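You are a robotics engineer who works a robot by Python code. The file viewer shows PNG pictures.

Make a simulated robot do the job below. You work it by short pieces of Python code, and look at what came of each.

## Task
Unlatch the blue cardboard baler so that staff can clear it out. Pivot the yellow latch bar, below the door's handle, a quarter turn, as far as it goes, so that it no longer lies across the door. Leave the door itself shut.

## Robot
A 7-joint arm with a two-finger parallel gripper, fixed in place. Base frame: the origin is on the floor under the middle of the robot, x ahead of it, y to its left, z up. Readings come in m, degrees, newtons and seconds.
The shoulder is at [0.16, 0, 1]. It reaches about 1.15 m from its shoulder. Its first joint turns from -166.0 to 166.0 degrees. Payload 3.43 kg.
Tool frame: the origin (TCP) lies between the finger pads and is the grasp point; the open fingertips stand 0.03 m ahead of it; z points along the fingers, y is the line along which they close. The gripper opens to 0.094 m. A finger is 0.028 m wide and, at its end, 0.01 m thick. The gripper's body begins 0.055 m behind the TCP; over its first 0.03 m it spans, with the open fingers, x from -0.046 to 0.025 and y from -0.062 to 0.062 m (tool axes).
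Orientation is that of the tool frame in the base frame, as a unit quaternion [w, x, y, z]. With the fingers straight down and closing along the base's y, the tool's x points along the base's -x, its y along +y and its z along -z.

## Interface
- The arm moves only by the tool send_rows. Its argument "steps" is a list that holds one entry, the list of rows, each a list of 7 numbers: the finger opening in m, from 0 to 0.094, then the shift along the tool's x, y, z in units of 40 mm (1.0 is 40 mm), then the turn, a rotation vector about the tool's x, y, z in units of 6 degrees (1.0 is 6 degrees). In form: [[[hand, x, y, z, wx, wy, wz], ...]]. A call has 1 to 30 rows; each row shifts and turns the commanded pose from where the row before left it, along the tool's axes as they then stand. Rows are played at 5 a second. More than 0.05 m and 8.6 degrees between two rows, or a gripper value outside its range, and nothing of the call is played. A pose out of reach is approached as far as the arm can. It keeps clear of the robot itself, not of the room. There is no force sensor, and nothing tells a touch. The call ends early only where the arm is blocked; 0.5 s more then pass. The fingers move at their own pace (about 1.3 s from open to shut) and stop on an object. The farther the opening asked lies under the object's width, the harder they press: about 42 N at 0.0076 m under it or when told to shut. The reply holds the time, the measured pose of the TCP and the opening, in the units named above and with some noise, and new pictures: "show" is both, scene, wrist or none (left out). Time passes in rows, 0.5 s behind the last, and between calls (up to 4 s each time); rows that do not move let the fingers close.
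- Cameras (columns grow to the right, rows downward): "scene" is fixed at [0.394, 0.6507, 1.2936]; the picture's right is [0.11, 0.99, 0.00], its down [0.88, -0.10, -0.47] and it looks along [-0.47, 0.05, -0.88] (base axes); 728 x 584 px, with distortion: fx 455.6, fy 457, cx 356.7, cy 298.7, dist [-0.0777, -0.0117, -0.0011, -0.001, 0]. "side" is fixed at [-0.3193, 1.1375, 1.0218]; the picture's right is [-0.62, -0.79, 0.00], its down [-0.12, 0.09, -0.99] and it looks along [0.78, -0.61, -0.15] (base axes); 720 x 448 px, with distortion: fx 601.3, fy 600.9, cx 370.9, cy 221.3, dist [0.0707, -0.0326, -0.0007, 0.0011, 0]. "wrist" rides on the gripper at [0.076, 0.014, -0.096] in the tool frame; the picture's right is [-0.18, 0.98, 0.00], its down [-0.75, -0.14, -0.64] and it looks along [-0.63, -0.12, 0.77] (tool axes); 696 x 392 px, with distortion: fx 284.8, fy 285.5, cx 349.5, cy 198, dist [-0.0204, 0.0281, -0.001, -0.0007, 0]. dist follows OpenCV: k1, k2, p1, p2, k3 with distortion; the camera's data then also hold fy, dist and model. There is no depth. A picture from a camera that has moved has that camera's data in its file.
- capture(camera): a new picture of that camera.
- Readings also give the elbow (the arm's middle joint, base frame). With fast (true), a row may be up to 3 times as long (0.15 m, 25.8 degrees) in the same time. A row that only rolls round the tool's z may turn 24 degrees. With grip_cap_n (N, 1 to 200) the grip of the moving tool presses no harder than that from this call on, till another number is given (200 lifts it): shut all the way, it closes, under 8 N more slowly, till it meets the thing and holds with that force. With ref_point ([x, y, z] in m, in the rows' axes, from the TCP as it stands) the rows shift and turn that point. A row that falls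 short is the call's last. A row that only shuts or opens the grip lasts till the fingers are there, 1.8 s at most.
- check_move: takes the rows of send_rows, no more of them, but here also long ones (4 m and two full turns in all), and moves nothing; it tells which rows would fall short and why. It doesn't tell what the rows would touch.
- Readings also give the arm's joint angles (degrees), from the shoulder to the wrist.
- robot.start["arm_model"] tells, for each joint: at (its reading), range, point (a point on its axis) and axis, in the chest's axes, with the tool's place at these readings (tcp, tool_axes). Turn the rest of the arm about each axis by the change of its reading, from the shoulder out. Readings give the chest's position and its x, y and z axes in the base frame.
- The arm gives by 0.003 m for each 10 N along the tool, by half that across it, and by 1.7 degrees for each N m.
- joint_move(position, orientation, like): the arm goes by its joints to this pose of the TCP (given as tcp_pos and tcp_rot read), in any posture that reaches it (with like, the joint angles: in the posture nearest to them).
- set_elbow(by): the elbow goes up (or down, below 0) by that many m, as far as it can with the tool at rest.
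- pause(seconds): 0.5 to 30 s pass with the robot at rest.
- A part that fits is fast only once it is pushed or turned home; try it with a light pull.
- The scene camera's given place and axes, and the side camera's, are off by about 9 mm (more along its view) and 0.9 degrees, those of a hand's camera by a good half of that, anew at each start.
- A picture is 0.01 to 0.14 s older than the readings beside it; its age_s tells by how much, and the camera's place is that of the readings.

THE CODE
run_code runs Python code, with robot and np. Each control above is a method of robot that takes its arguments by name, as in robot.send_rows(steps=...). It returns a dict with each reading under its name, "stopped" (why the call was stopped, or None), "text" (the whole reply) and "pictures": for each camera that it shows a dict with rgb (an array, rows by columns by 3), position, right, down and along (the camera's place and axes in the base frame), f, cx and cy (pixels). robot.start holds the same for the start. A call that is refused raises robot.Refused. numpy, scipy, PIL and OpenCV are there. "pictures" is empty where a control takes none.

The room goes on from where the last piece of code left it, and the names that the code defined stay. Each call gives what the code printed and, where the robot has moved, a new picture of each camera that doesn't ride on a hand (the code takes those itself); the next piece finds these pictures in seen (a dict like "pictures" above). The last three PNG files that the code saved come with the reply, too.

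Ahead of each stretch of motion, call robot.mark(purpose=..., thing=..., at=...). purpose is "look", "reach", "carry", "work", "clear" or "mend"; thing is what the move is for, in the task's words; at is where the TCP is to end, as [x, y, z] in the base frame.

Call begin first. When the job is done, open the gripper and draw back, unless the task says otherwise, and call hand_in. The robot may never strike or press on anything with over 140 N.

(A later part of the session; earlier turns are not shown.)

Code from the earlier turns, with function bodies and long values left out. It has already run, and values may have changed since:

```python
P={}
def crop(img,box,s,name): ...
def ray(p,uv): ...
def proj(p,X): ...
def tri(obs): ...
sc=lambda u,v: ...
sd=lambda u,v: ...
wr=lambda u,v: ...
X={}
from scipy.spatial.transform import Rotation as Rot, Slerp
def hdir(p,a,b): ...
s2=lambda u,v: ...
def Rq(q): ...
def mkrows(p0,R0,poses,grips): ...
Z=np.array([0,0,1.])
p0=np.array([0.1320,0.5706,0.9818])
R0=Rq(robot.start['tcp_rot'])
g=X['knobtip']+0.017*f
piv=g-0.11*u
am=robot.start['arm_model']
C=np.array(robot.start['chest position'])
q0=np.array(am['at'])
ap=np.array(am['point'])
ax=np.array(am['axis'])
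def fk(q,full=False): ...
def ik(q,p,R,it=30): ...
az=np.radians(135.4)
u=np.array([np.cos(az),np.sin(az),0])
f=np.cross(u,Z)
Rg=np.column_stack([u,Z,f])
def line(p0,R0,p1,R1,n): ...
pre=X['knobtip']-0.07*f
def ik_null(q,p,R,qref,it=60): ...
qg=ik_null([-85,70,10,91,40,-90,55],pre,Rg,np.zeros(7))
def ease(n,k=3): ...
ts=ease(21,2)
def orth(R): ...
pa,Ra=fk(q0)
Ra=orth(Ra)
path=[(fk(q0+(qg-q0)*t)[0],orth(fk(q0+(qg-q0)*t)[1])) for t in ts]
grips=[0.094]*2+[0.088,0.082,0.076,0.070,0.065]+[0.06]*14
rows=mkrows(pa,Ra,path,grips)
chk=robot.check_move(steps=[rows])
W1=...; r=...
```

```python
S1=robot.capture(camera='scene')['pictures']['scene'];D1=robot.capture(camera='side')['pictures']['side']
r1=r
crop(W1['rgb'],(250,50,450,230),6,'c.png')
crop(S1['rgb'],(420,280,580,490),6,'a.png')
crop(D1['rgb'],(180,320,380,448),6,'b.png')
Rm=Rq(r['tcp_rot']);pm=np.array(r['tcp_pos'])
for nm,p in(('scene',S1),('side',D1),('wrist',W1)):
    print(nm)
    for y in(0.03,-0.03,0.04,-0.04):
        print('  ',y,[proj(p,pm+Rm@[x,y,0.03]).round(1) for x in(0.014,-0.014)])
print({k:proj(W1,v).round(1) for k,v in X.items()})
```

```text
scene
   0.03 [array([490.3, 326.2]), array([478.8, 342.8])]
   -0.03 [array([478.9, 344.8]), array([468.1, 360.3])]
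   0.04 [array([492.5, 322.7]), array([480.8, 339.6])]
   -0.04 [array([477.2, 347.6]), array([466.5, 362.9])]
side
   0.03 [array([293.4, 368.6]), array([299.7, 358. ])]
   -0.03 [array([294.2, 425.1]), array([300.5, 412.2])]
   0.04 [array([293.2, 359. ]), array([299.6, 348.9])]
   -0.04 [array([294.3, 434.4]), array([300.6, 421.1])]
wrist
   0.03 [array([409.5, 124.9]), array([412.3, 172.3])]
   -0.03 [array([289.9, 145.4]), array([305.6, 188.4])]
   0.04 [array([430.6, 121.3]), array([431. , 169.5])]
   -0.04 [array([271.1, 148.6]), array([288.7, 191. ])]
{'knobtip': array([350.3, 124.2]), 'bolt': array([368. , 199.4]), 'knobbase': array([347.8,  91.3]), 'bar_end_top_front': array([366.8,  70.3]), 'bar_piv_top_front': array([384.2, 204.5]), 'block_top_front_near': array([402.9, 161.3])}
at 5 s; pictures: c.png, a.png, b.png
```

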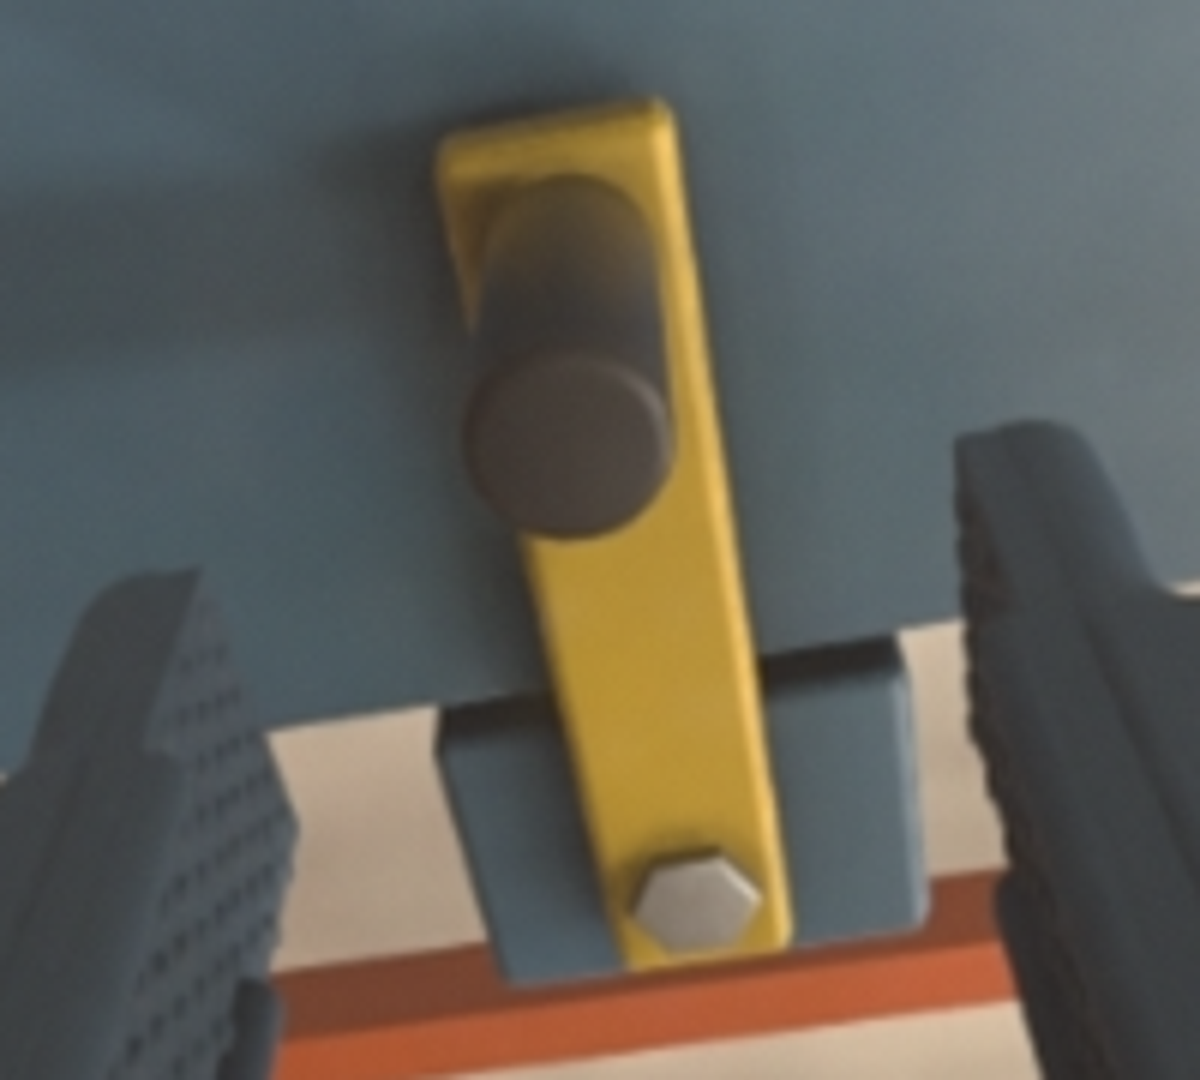

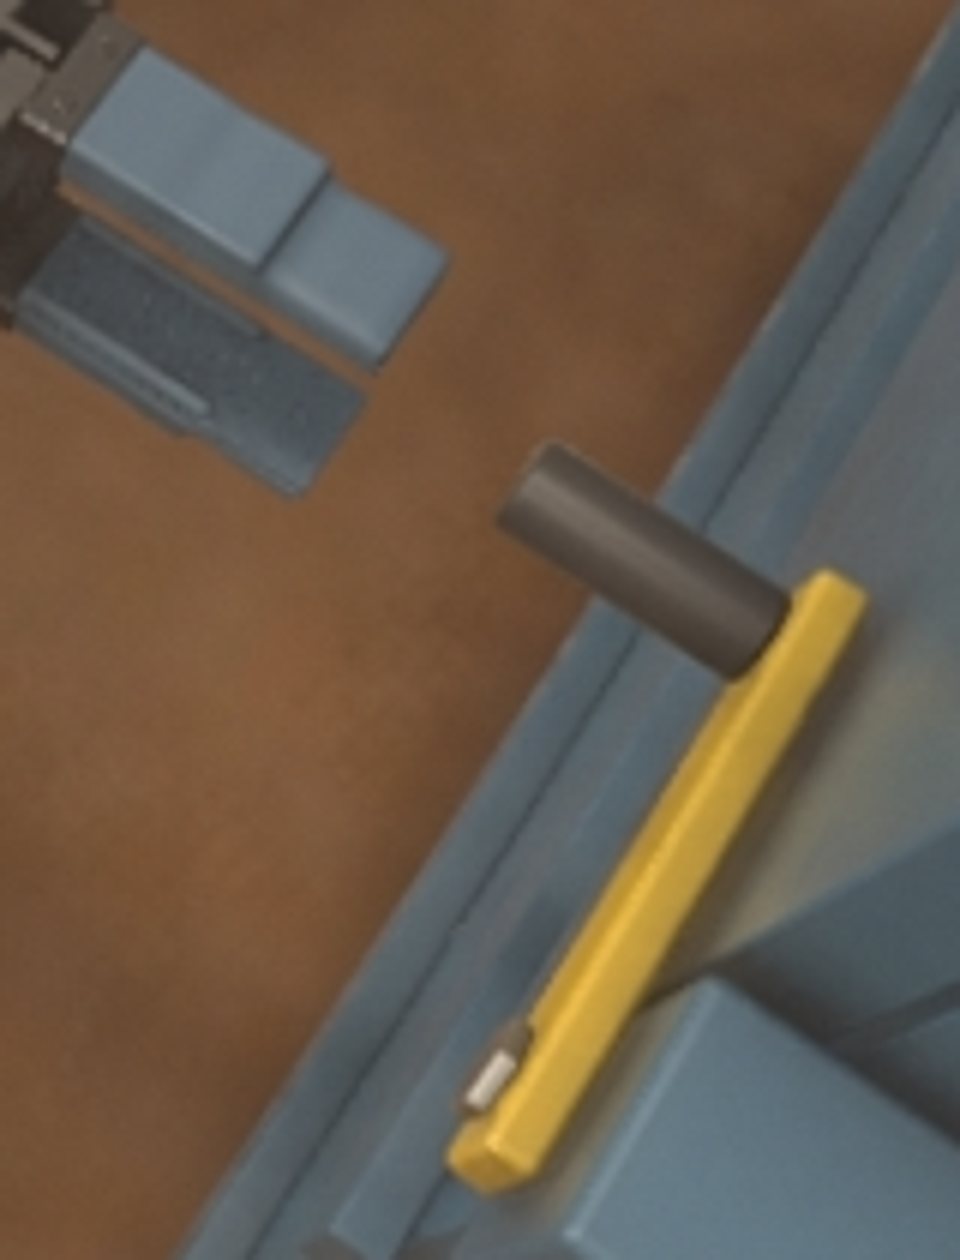

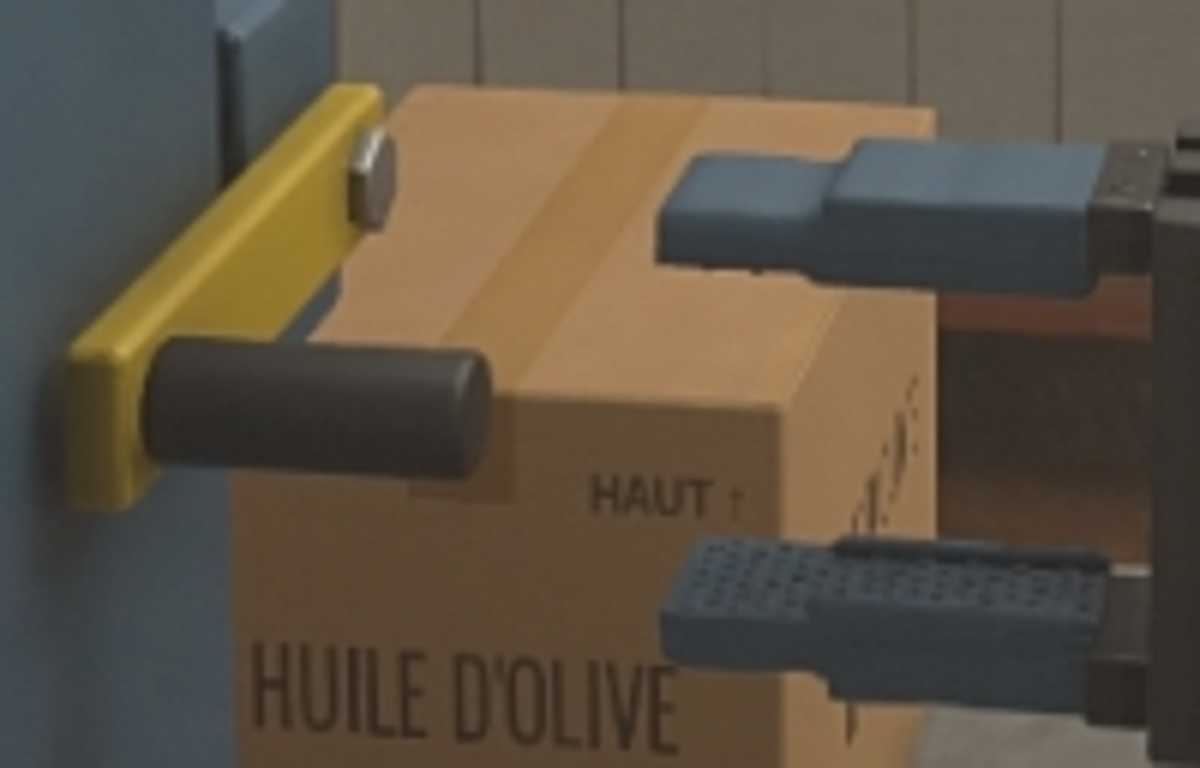

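```python
from scipy.optimize import least_squares
w6=lambda u,v:(250+u/6-.5,50+v/6-.5)
s6=lambda u,v:(420+u/6-.5,280+v/6-.5)
d6=lambda u,v:(180+u/6-.5,320+v/6-.5)
w5=lambda u,v:(510+u/5-.5,50+v/5-.5)
def adj(p,d,Rt=None):
    q=dict(p); dp=d[:3]; w=d[3:]
    if Rt is not None: dp=Rt@dp; w=Rt@w
    Q=Rot.from_rotvec(w).as_matrix()
    q['position']=p['position']+dp
    for k in('right','down','along'):q[k]=Q@p[k]
    return q
def model(x):
    cams={'s':adj(P['scene'],x[0:6]),'d':adj(P['side'],x[6:12]),'w0':adj(P['wrist'],x[12:18],R0),'w1':adj(W1,x[12:18],Rm)}
    O=x[18:21];a=x[21];uu=np.array([np.cos(a),np.sin(a),0]);ff=np.cross(uu,Z)
    Rk,Lk,hb,hw,e1,e0,bu,bz,bf=x[22:31]
    L=lambda a,b,c:O+a*uu+b*Z+c*ff
    G=lambda a,b,c:pm+Rm@[a,b,c]
    G0=lambda a,b,c:p0+R0@[a,b,c]
    pt={'tip':L(Rk,0,-Lk),'bolt':L(0,0,-hb),'base':L(Rk,0,0),'et':L(e1,hw,0),'eb':L(e1,-hw,0),'pt':L(-e0,hw,0),'pb':L(-e0,-hw,0),'bt':L(bu,bz,bf),'bb':L(bu,-bz,bf),
     'u+':G(.014,.03,.03),'l+':G(.014,-.03,.03),'l-':G(-.014,-.03,.03),'uo+':G(.014,.039,.03),'uo-':G(-.014,.039,.03),
     '0u+':G0(.014,.047,.03),'0l+':G0(.014,-.047,.03),'0l-':G0(-.014,-.047,.03),'0u-':G0(-.014,.047,.03)}
    return cams,pt
obs=[('s','tip',s6(522,478)),('d','tip',d6(474,417)),('w0','tip',w5(527,163)),('w1','tip',w6(567,448)),
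('s','bolt',s6(483,1072)),('d','bolt',d6(378,178)),('w0','bolt',w5(208,598)),('w1','bolt',w6(696,905)),
('s','base',s6(763,640)),('d','base',d6(160,400)),('w1','base',w6(572,255)),
('s','et',s6(826,567)),('d','et',d6(122,357)),('w0','et',w5(778,268)),('w1','et',w6(662,122)),
('d','eb',d6(128,510)),('w1','eb',w6(440,165)),('w0','eb',w5(692,234)),
('s','pt',s6(488,1152)),('d','pt',d6(381,86)),('w0','pt',w5(195,682)),('w1','pt',w6(788,948)),
('s','pb',s6(446,1162)),('w0','pb',w5(138,622)),('w1','pb',w6(622,972)),
('s','bt',s6(710,975)),('d','bt',d6(236,34)),('w0','bt',w5(430,658)),('w1','bt',w6(905,668)),('w1','bb',w6(438,742)),
('w1','u+',w6(955,437)),('w1','l+',w6(202,568)),('w1','l-',w6(299,830)),
('d','u+',d6(657,262)),('d','l+',d6(662,615)),('d','l-',d6(700,538)),
('s','uo+',s6(449,257)),('s','uo-',s6(378,360)),('s','l+',s6(370,400)),('s','l-',s6(305,487)),
('w0','0u+',wr(892,235)),('w0','0l+',wr(502,302)),('w0','0l-',wr(541,380))]
def res(x):
    cams,pt=model(x)
    r=[(proj(cams[c],pt[k])-uv)/0.8 for c,k,uv in obs]
    pr=np.r_[x[0:3]/0.007,x[3:6]/0.012,x[6:9]/0.007,x[9:12]/0.012,x[12:15]/0.004,x[15:18]/0.007]
    return np.r_[np.concatenate(r),pr]
x0=np.r_[np.zeros(18),0.336,0.827,0.751,az,0.11,0.055,0.005,0.015,0.122,0.015,0.025,0.04,0.014]
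sol=least_squares(res,x0,x_scale=0.01);x=sol.x
print(x[:18].round(4));print('O',x[18:21].round(4),'az',np.degrees(x[21]),x[22:].round(4))
sdv=np.sqrt(np.diag(np.linalg.inv(sol.jac.T@sol.jac)));print(sdv[18:].round(4))
cams,pt=model(x)
for c,k,uv in obs: print(c,k,(proj(cams[c],pt[k])-uv).round(1),end='; ')
print();print('tip in tool',Rm.T@(pt['tip']-pm),'bolt',Rm.T@(pt['bolt']-pm))
```

```text
[-0.0051  0.0053 -0.0158 -0.0082  0.0056 -0.008  -0.0008 -0.0022 -0.0026
 -0.0099  0.0097  0.0033 -0.0005 -0.0001  0.0019 -0.0028 -0.0036 -0.0065]
O [0.3316 0.8253 0.7497] az 135.6429603567757 [0.1065 0.0568 0.0049 0.0136 0.1202 0.0162 0.0258 0.0385 0.0147]
[0.001  0.0006 0.0003 0.005  0.0008 0.0007 0.0007 0.0003 0.0007 0.0007
 0.0008 0.0005 0.0006]
s tip [-0.2  0.9]; d tip [0.1 0.2]; w0 tip [ 1.6 -0. ]; w1 tip [0.2 1.2]; s bolt [ 0.4 -0.7]; d bolt [0.3 0.3]; w0 bolt [-0.3  1.2]; w1 bolt [-0.2 -0.1]; s base [0.3 0.2]; d base [-0.8  0.1]; w1 base [ 0.2 -0.3]; s et [-1.  -0.1]; d et [0.  0.3]; w0 et [1.4 0.6]; w1 et [ 0.  -0.2]; d eb [-0.4  0.2]; w1 eb [ 0.5 -0.4]; w0 eb [-2.5 -1.2]; s pt [-0.5 -1. ]; d pt [0.  0.2]; w0 pt [-1.3 -0.3]; w1 pt [-0.4 -0.4]; s pb [-0.1  0.6]; w0 pb [0.  0.3]; w1 pb [ 1.2 -0.9]; s bt [0.3 0.3]; d bt [ 0.1 -0.1]; w0 bt [ 0.9 -0.4]; w1 bt [-0.4  0.7]; w1 bb [-0.1  0.2]; w1 u+ [-0.1  2.7]; w1 l+ [4. 1.]; w1 l- [3.8 0.9]; d u+ [0.7 1.1]; d l+ [-0.  -1.2]; d l- [ 0.1 -1.1]; s uo+ [0.4 0.1]; s uo- [0.4 0.4]; s l+ [ 0.1 -1.1]; s l- [-0.   0.5]; w0 0u+ [-2.4 -2.7]; w0 0l+ [-3.2 -3.4]; w0 0l- [-2.2  1.6]; 
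tip in tool [ 0.00235742 -0.0038553   0.06585869] bolt [-0.10397972 -0.00420089  0.11807443]
at 5 s; pictures: none, as the robot has not moved
```

```python
O=x[18:21].copy();az=x[21];u=np.array([np.cos(az),np.sin(az),0]);f=np.cross(u,Z);Rk,Lk=x[22],x[23]
Rg=np.column_stack([u,Z,f])
g=O+Rk*u-(Lk-0.015)*f
print(g)
ts=ease(6,2)
poses=[]
for t in ts:
    lat=(g-pm)-f*(f@(g-pm)); s=min(1,t*2.2)
    poses.append((pm+lat*s+f*(f@(g-pm))*t, Slerp([0,1],Rot.from_matrix([Rm,Rg]))(s).as_matrix()))
grips=[0.06,0.056,0.052,0.048,0.044,0.04]
rows=mkrows(pm,Rm,poses,grips)+[[0.0,0,0,0,0,0,0]]
pp=list(poses)
for a in range(10,101,10):
    Q=Rot.from_rotvec(f*np.radians(min(a,95))).as_matrix(); pp.append((O+Q@(g-O),Q@Rg))
chk=robot.check_move(steps=[mkrows(pm,Rm,pp,[0.04]*len(pp))]);print(chk['text'])
if 'every row' in chk['text']:
    robot.mark(purpose='reach',thing='knob of the yellow latch bar',at=[float(v) for v in g])
    r=robot.send_rows(steps=[rows],grip_cap_n=30,show='wrist');print(r['text'],r['stopped'])
    r2=r
    W2=robot.capture(camera='wrist')['pictures']['wrist'];D2=robot.capture(camera='side')['pictures']['side'];S2=robot.capture(camera='scene')['pictures']['scene']
    crop(W2['rgb'],(0,0,696,392),2,'c.png');crop(D2['rgb'],(160,300,360,448),6,'b.png');crop(S2['rgb'],(420,280,580,490),6,'a.png')
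```

```text
[0.22620852 0.86992433 0.74969656]
every row is in reach
time_s: 8.1
tcp_pos: [0.2253, 0.8692, 0.7506]
tcp_rot: [0.267, 0.268, 0.654, 0.656]
gripper_width: 0.0221
joint angles: [-115.0, 75.7, -29.7, 81.4, 71.7, -54.3, 78.7]
elbow: [-0.0268, 0.4562, 1.0874]
joints allow a turn about the tool's z of: [100.0, -120.0]
chest position: [0.159, 0.0005, 0.9984]
chest axes: [[1.0, 0.0001, -0.0001], [-0.0001, 1.0, 0.0], [0.0001, 0.0, 1.0]] None
at 8 s; pictures: scene, side, c.png, b.png, a.png
```

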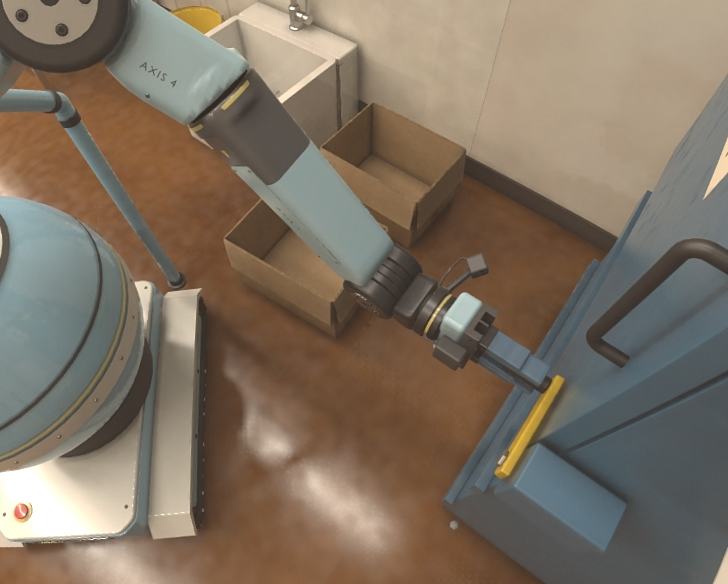

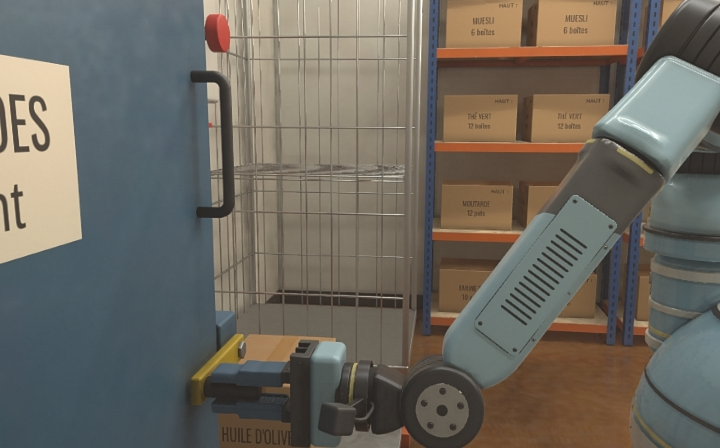

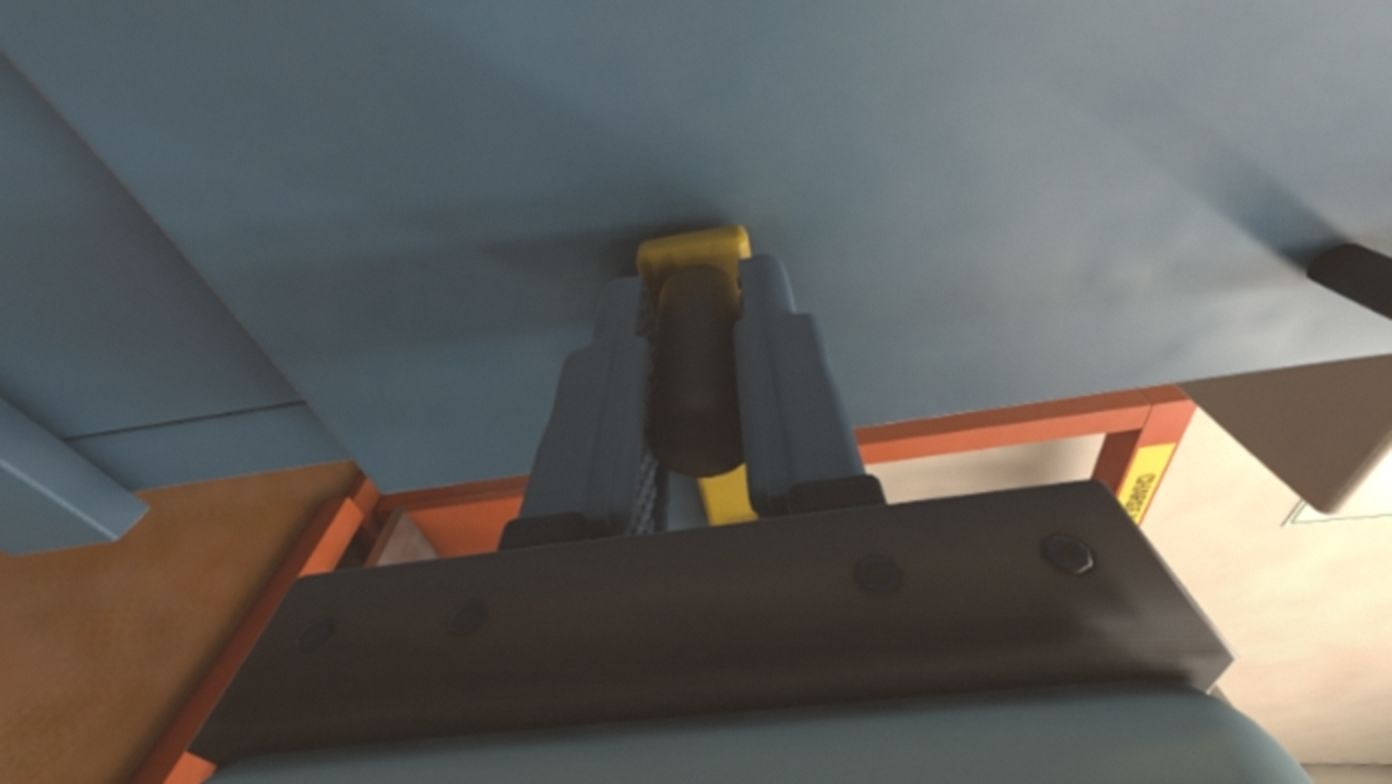

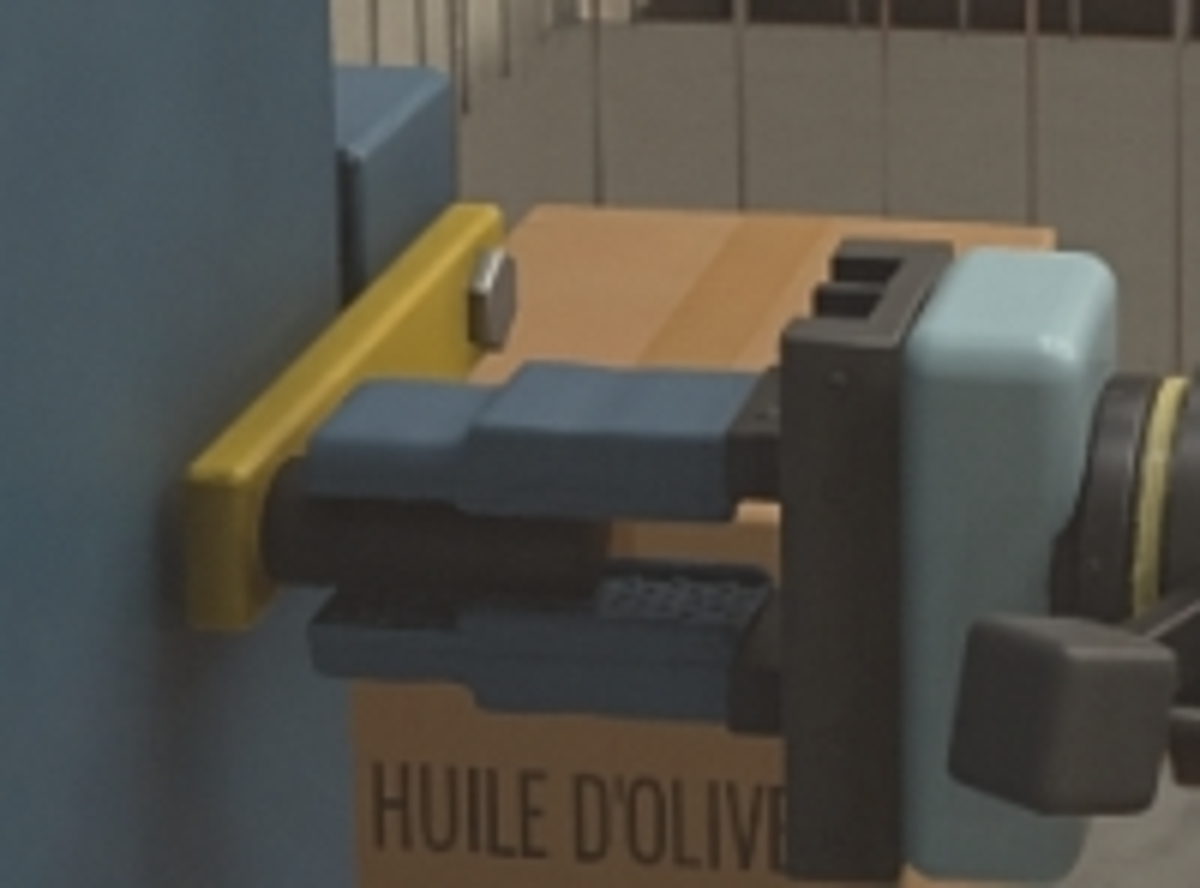

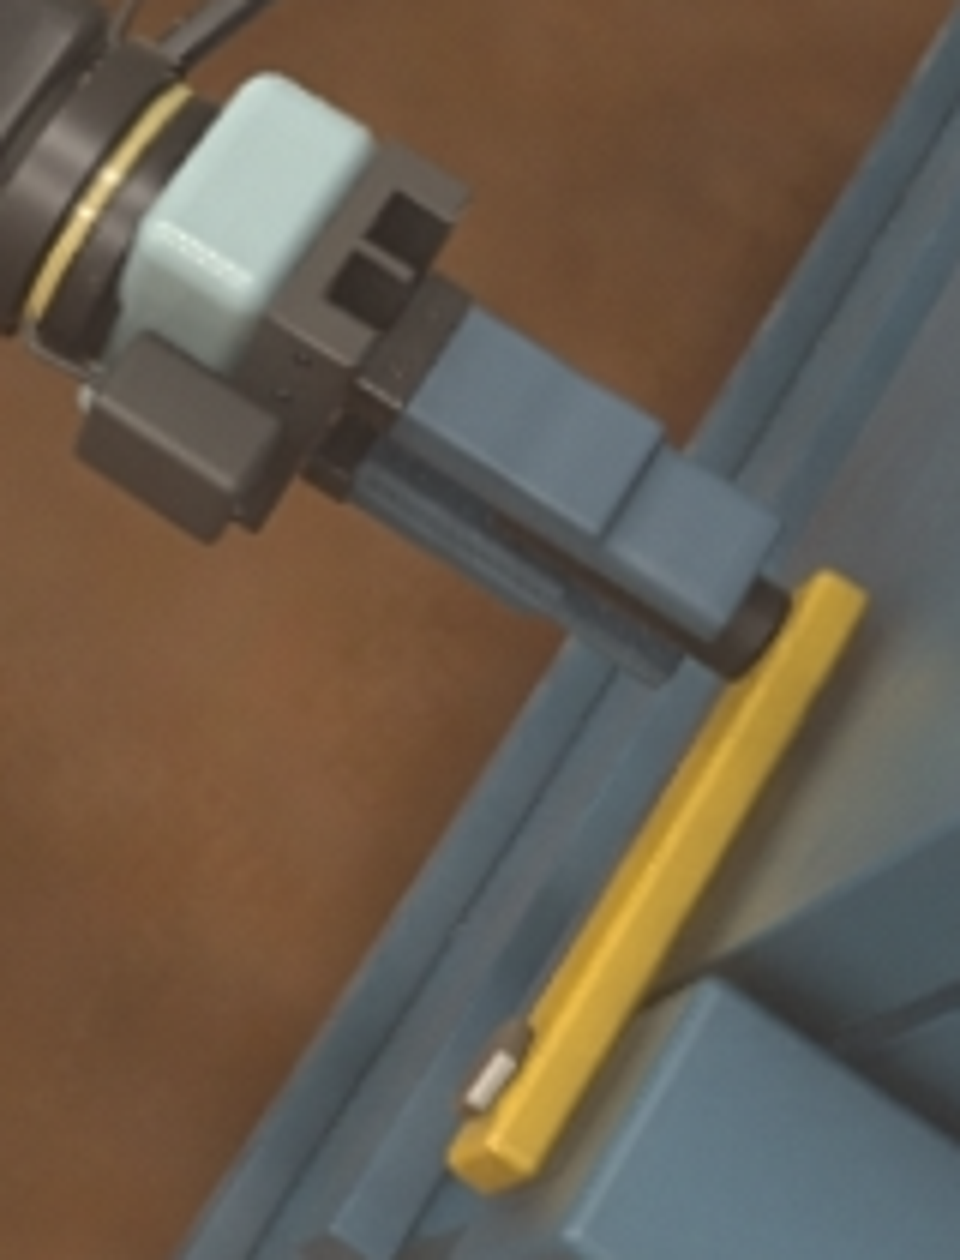

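```python
def arc(a):
    Q=Rot.from_rotvec(f*np.radians(a)).as_matrix(); return (O+Q@(g-O),Q@Rg)
def state(r):
    p=np.array(r['tcp_pos'])-O; R=Rq(r['tcp_rot'])
    print('pos angle',np.degrees(np.arctan2(p[2],p@u)).round(2),'radius',np.hypot(p[2],p@u).round(4),'depth',(p@f).round(4),'rot',np.degrees(Rot.from_matrix(Rg.T@R).as_rotvec()).round(2),'w',r['gripper_width'])
state(r2)
robot.mark(purpose='work',thing='yellow latch bar',at=[float(v) for v in arc(90)[0]])
r=robot.send_rows(steps=[mkrows(*arc(0),[arc(1.5),arc(4)],[0,0])],show='none');print(r['text'],r['stopped']);state(r)
D3=robot.capture(camera='side')['pictures']['side']
crop(np.hstack([D2['rgb'][300:448,170:290],D3['rgb'][300:448,170:290]]),(0,0,240,148),6,'b.png')
```

```text
pos angle 0.49 radius 0.1066 depth -0.0429 rot [-0.12 -0.07  0.14] w 0.0221
time_s: 9.0
tcp_pos: [0.2251, 0.8707, 0.7534]
tcp_rot: [0.244, 0.289, 0.646, 0.663]
gripper_width: 0.0221
joint angles: [-114.7, 75.2, -29.3, 81.8, 70.9, -54.5, 82.5]
elbow: [-0.0265, 0.4536, 1.0903]
joints allow a turn about the tool's z of: [170.0, -120.0]
chest position: [0.1591, 0.0009, 0.9984]
chest axes: [[1.0, 0.0001, -0.0002], [-0.0001, 1.0, -0.0004], [0.0002, 0.0004, 1.0]] None
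pos angle 1.97 radius 0.1079 depth -0.042 rot [0.1  0.05 3.9 ] w 0.0221
at 9 s; pictures: scene, side, b.png
```

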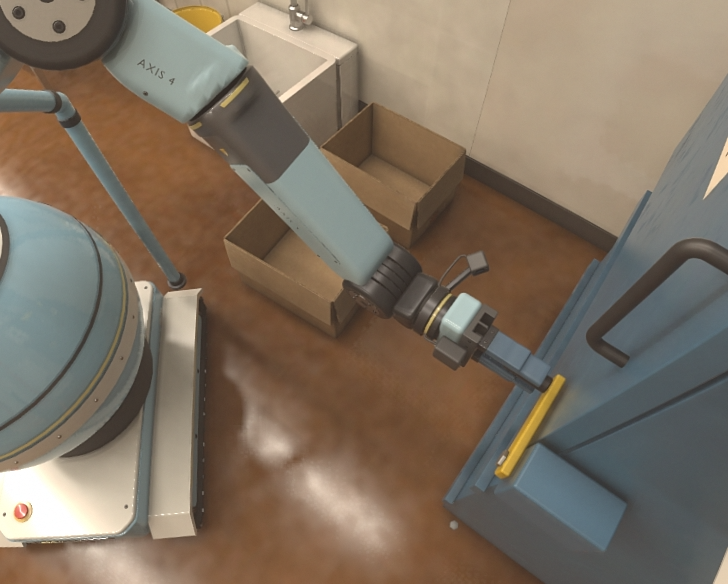

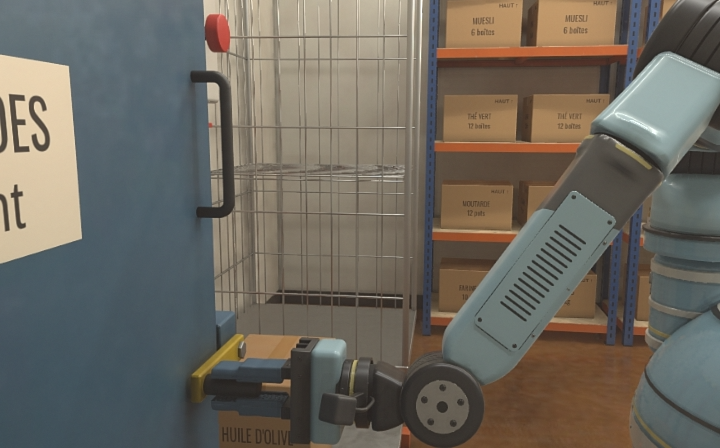

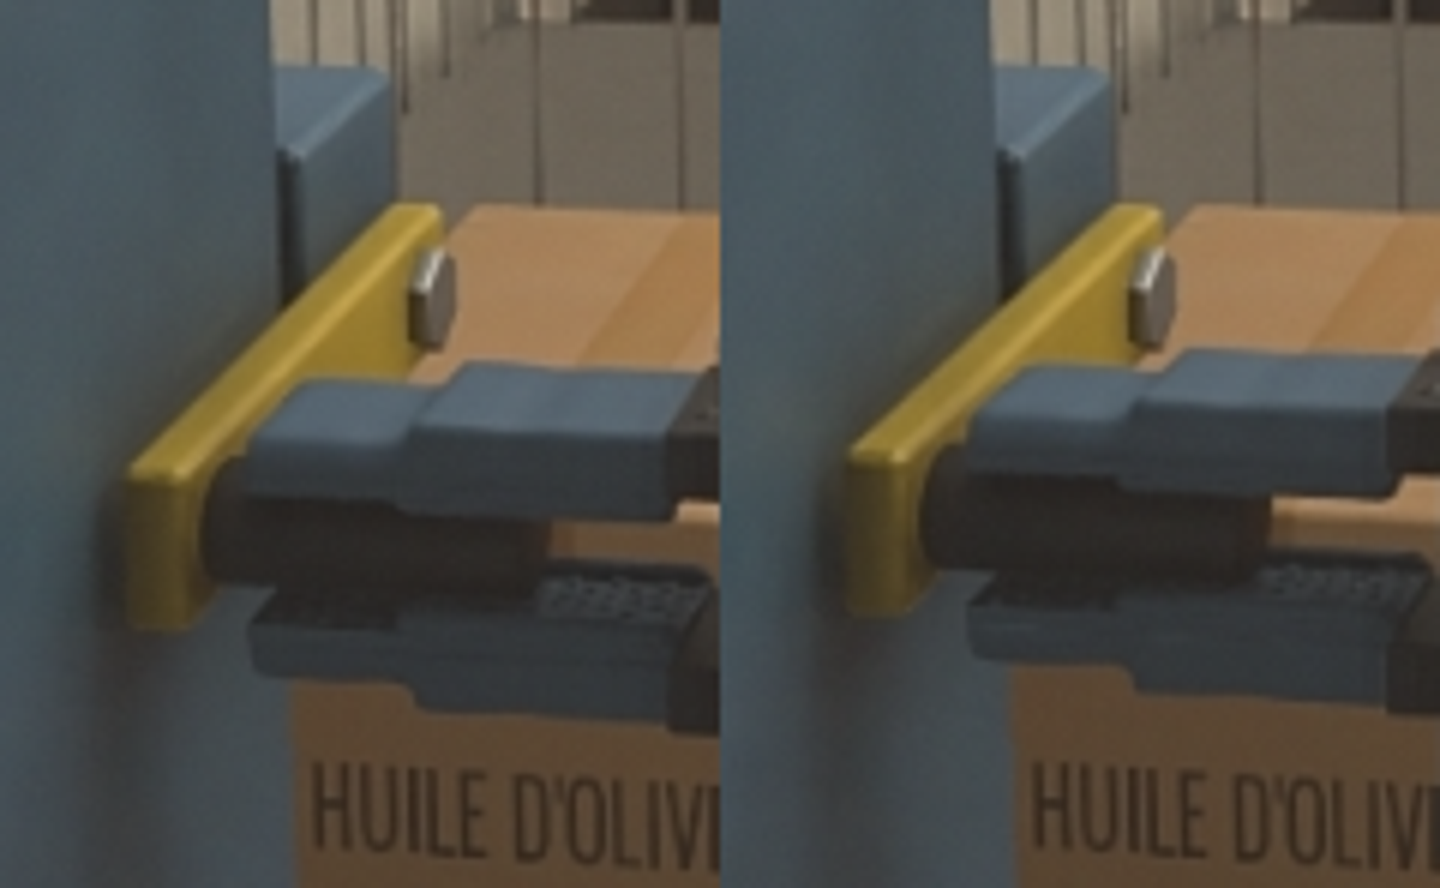

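```python
r3=r
c=robot.capture(camera='side');print(c['text'])
D4=c['pictures']['side']
def yel(img):
    a=img.astype(float); return np.clip((a[...,0]+a[...,1])/2-a[...,2],-15,None)
def endpos(img):
    y=yel(img)[360:420,192:198].mean(1); y=np.clip(y,0,25)
    idx=np.arange(360,420); return (y*idx).sum()/y.sum()
print([round(endpos(d['rgb']),2) for d in(P['side'],D1,D2,D3,D4)], endpos(seen['side']['rgb']))
for a in(0,1,2,4):
    Q=Rot.from_rotvec(f*np.radians(a)).as_matrix();print(a,proj(cams['d'],O+Q@(0.12*u+0.005*f)))
W3=robot.capture(camera='wrist')['pictures']['wrist']
crop(np.hstack([W2['rgb'][90:280,280:430],W3['rgb'][90:280,280:430]]),(0,0,300,190),5,'c.png')
im=W1['rgb'][130:230,305:420].astype(float);im=np.clip((im/255)**0.7*255*1.1,0,255).astype(np.uint8)
crop(im,(0,0,115,100),10,'a.png')
```

```text
taken
[np.float64(387.54), np.float64(387.56), np.float64(387.46), np.float64(385.12), np.float64(384.99)] 385.06266978922713
0 [195.46861212 391.67364595]
1 [195.42926925 389.71130802]
2 [195.40413378 387.73288991]
4 [195.39656378 383.73158203]
at 9 s; pictures: c.png, a.png
```

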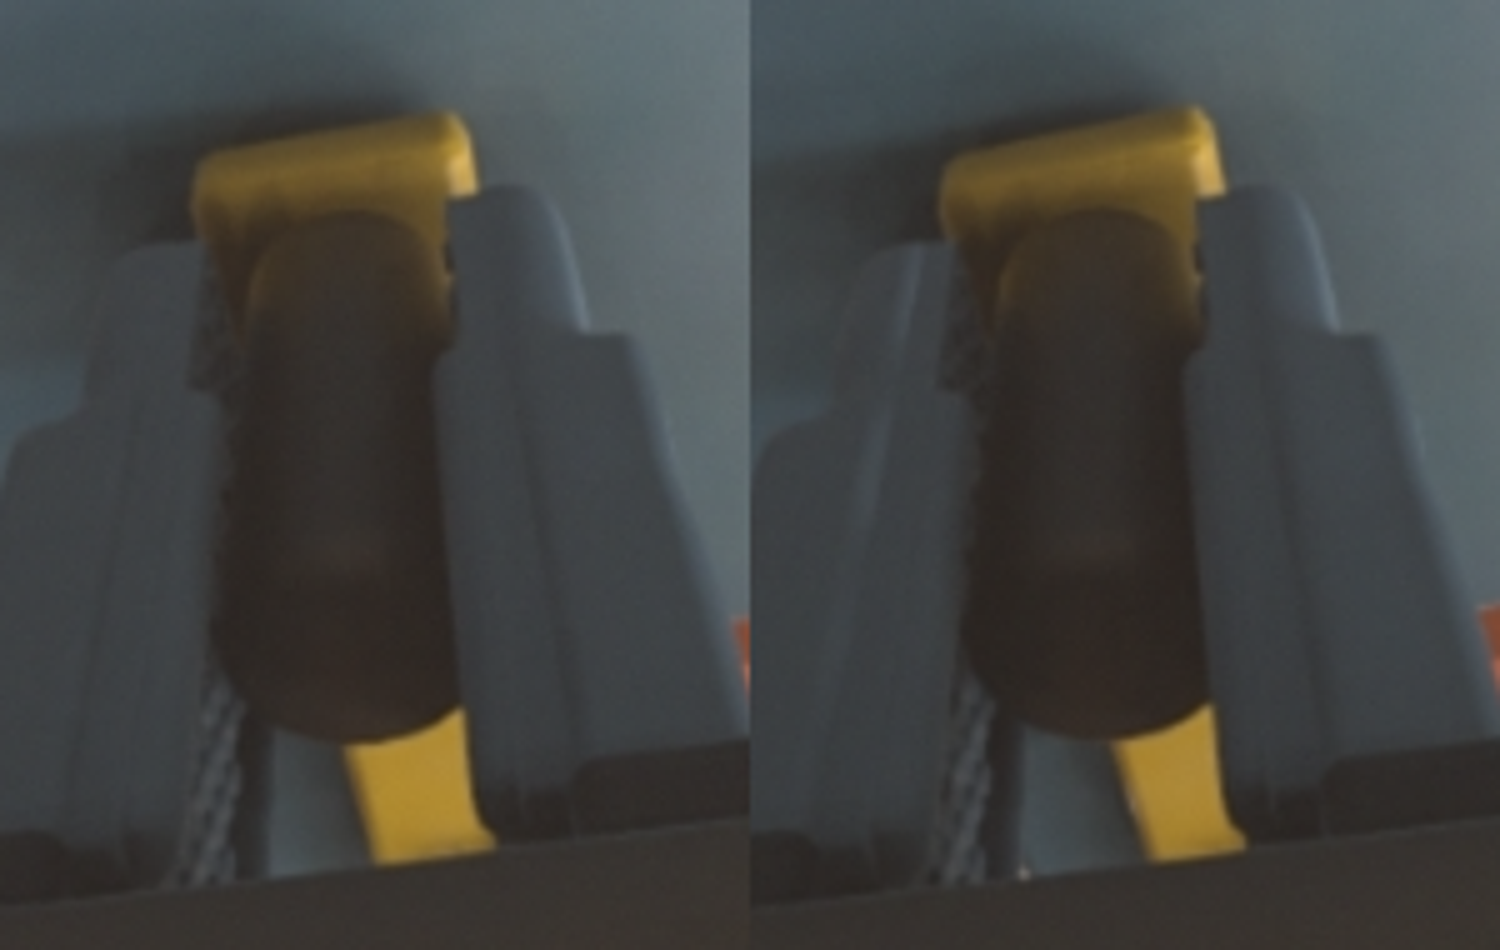

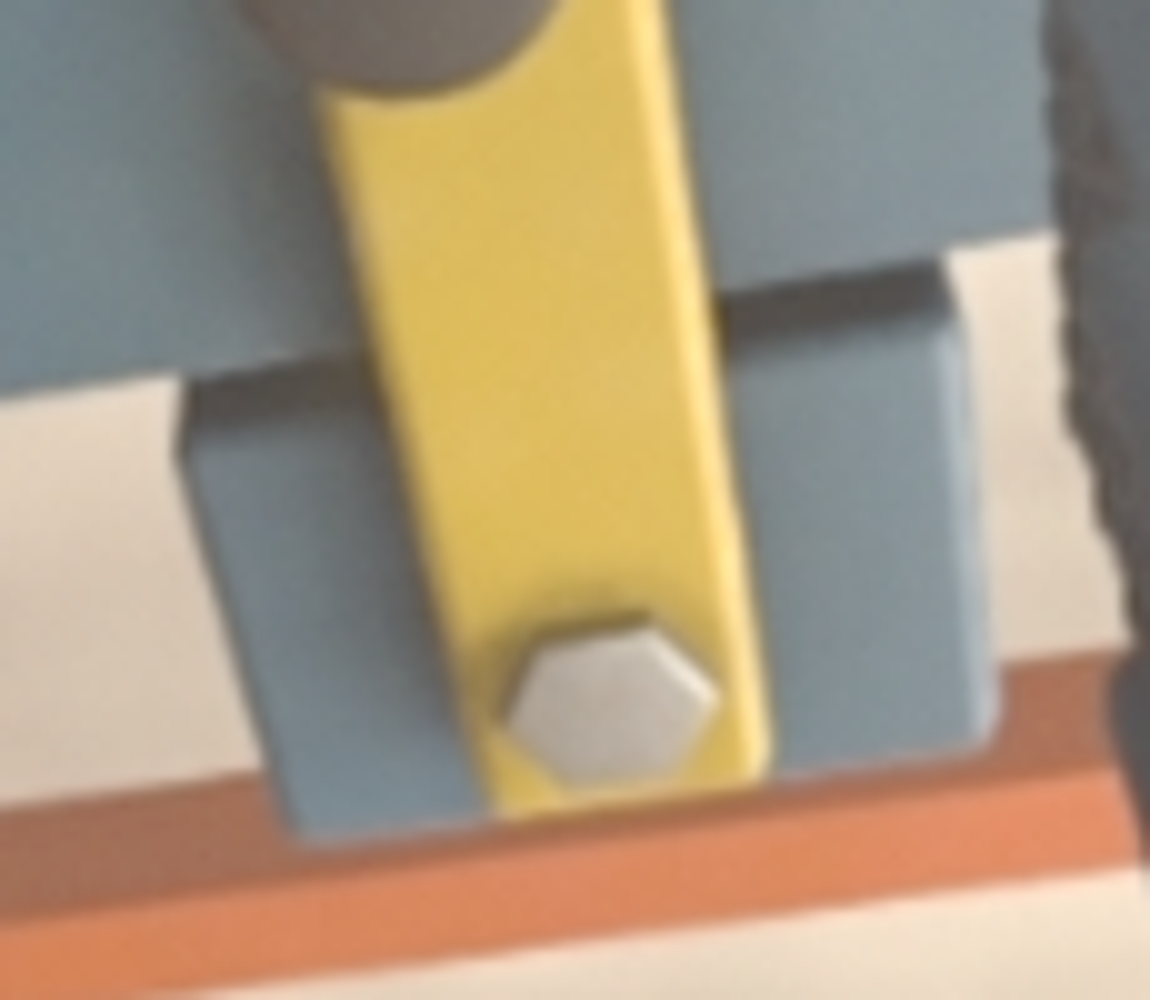

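```python
r=robot.send_rows(steps=[mkrows(*arc(4),[arc(6)],[0])],show='side');print(r['text'],r['stopped']);state(r)
D5=robot.capture(camera='side')['pictures']['side']
print('bar angle',(387.52-endpos(D5['rgb']))/1.98)
```

```text
Traceback (most recent call last):
  File "code12", line 2, in <module>
    r=robot.send_rows(steps=[mkrows(*arc(4),[arc(6)],[0])],show='side');print(r['text'],r['stopped']);state(r)
Refused: show must be both, scene, wrist or none
at 9 s; pictures: none, as the robot has not moved
```

```python
r=robot.send_rows(steps=[mkrows(*arc(4),[arc(6)],[0])],show='none');print(r['text'],r['stopped']);state(r)
D5=robot.capture(camera='side')['pictures']['side']
print('bar angle',(387.52-endpos(D5['rgb']))/1.98)
```

```text
time_s: 9.4
tcp_pos: [0.2259, 0.8695, 0.7578]
tcp_rot: [0.233, 0.3, 0.64, 0.668]
gripper_width: 0.0221
joint angles: [-114.6, 74.7, -29.1, 82.1, 70.6, -54.6, 84.4]
elbow: [-0.0231, 0.4571, 1.0959]
joints allow a turn about the tool's z of: [160.0, -120.0]
chest position: [0.1592, 0.0009, 0.9984]
chest axes: [[1.0, 0.0001, -0.0003], [-0.0001, 1.0, -0.0004], [0.0003, 0.0004, 1.0]] None
pos angle 4.35 radius 0.1067 depth -0.0423 rot [-0.05  0.02  5.89] w 0.0221
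bar angle 2.4900806770277644
at 9 s; pictures: scene, side
```

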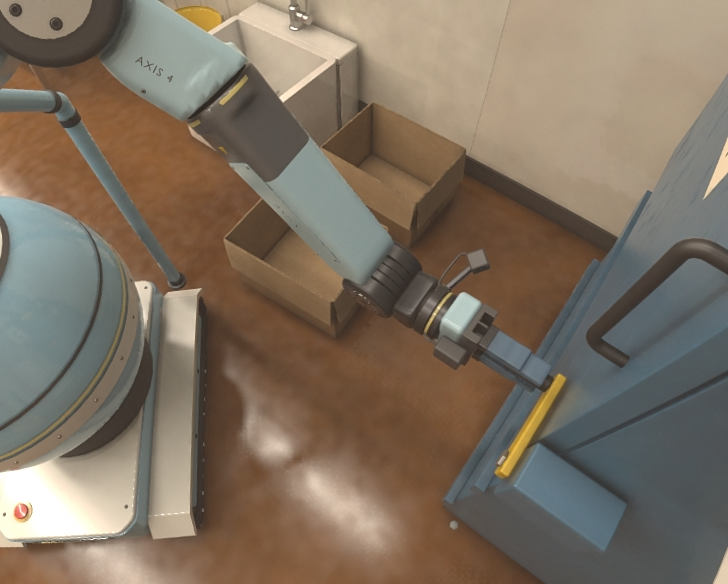

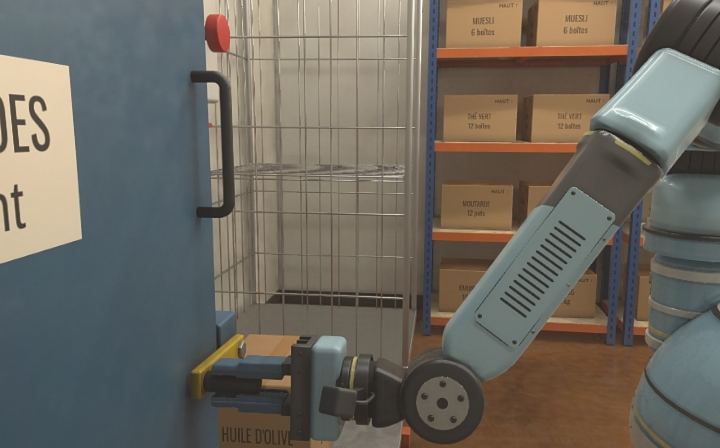

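```python
D6=robot.capture(camera='side')['pictures']['side']
print([(387.52-endpos(d['rgb']))/1.98 for d in (D5,seen['side'],D6)])
crop(np.hstack([d['rgb'][320:430,175:255] for d in (D2,D4,D6)]),(0,0,240,110),6,'b.png')
```

```text
[np.float64(2.4900806770277644), np.float64(2.4740770050889216), np.float64(2.481480487972074)]
at 9 s; pictures: b.png
```

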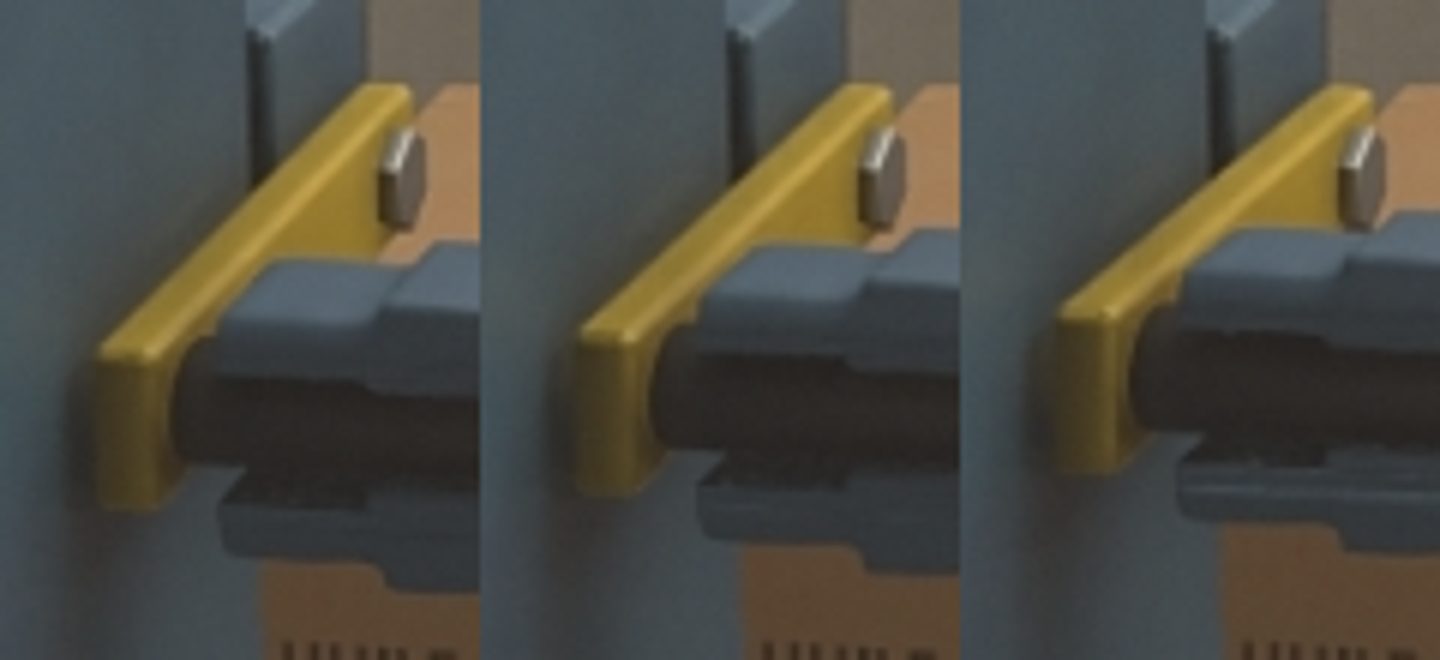

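```python
v=np.array([2,3.5,5]+[5.5]*11+[5,4,3,2.5,1.5,1]);angs=6+np.cumsum(v)/v.sum()*88
rows=mkrows(*arc(6),[arc(a) for a in angs],[0]*len(angs))
chk=robot.check_move(steps=[rows]);print(chk['text'])
if 'every row' in chk['text']:
    robot.mark(purpose='work',thing='yellow latch bar',at=[float(v) for v in arc(90)[0]])
    r=robot.send_rows(steps=[rows],show='none');print(r['text'],r['stopped']);state(r)
    r7=r
    W7=robot.capture(camera='wrist')['pictures']['wrist'];D7=robot.capture(camera='side')['pictures']['side'];S7=robot.capture(camera='scene')['pictures']['scene']
    crop(W7['rgb'],(0,0,696,392),2,'c.png');crop(D7['rgb'],(180,200,360,390),6,'b.png');crop(S7['rgb'],(440,380,620,540),6,'a.png')
```

```text
every row is in reach
time_s: 13.8
tcp_pos: [0.3006, 0.7961, 0.8545]
tcp_rot: [-0.295, 0.661, 0.248, 0.644]
gripper_width: 0.0221
joint angles: [-97.0, 56.1, -8.9, 101.1, 50.6, -69.4, 171.5]
elbow: [0.1124, 0.4349, 1.2411]
joints allow a turn about the tool's z of: [90.0, -160.0]
chest position: [0.1596, 0.0005, 0.9987]
chest axes: [[1.0, 0.0, 0.0003], [0.0, 1.0, -0.0006], [-0.0003, 0.0006, 1.0]] None
pos angle 89.07 radius 0.1048 depth -0.0425 rot [-0.53 -0.2  94.04] w 0.0221
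at 14 s; pictures: scene, side, c.png, b.png, a.png
```

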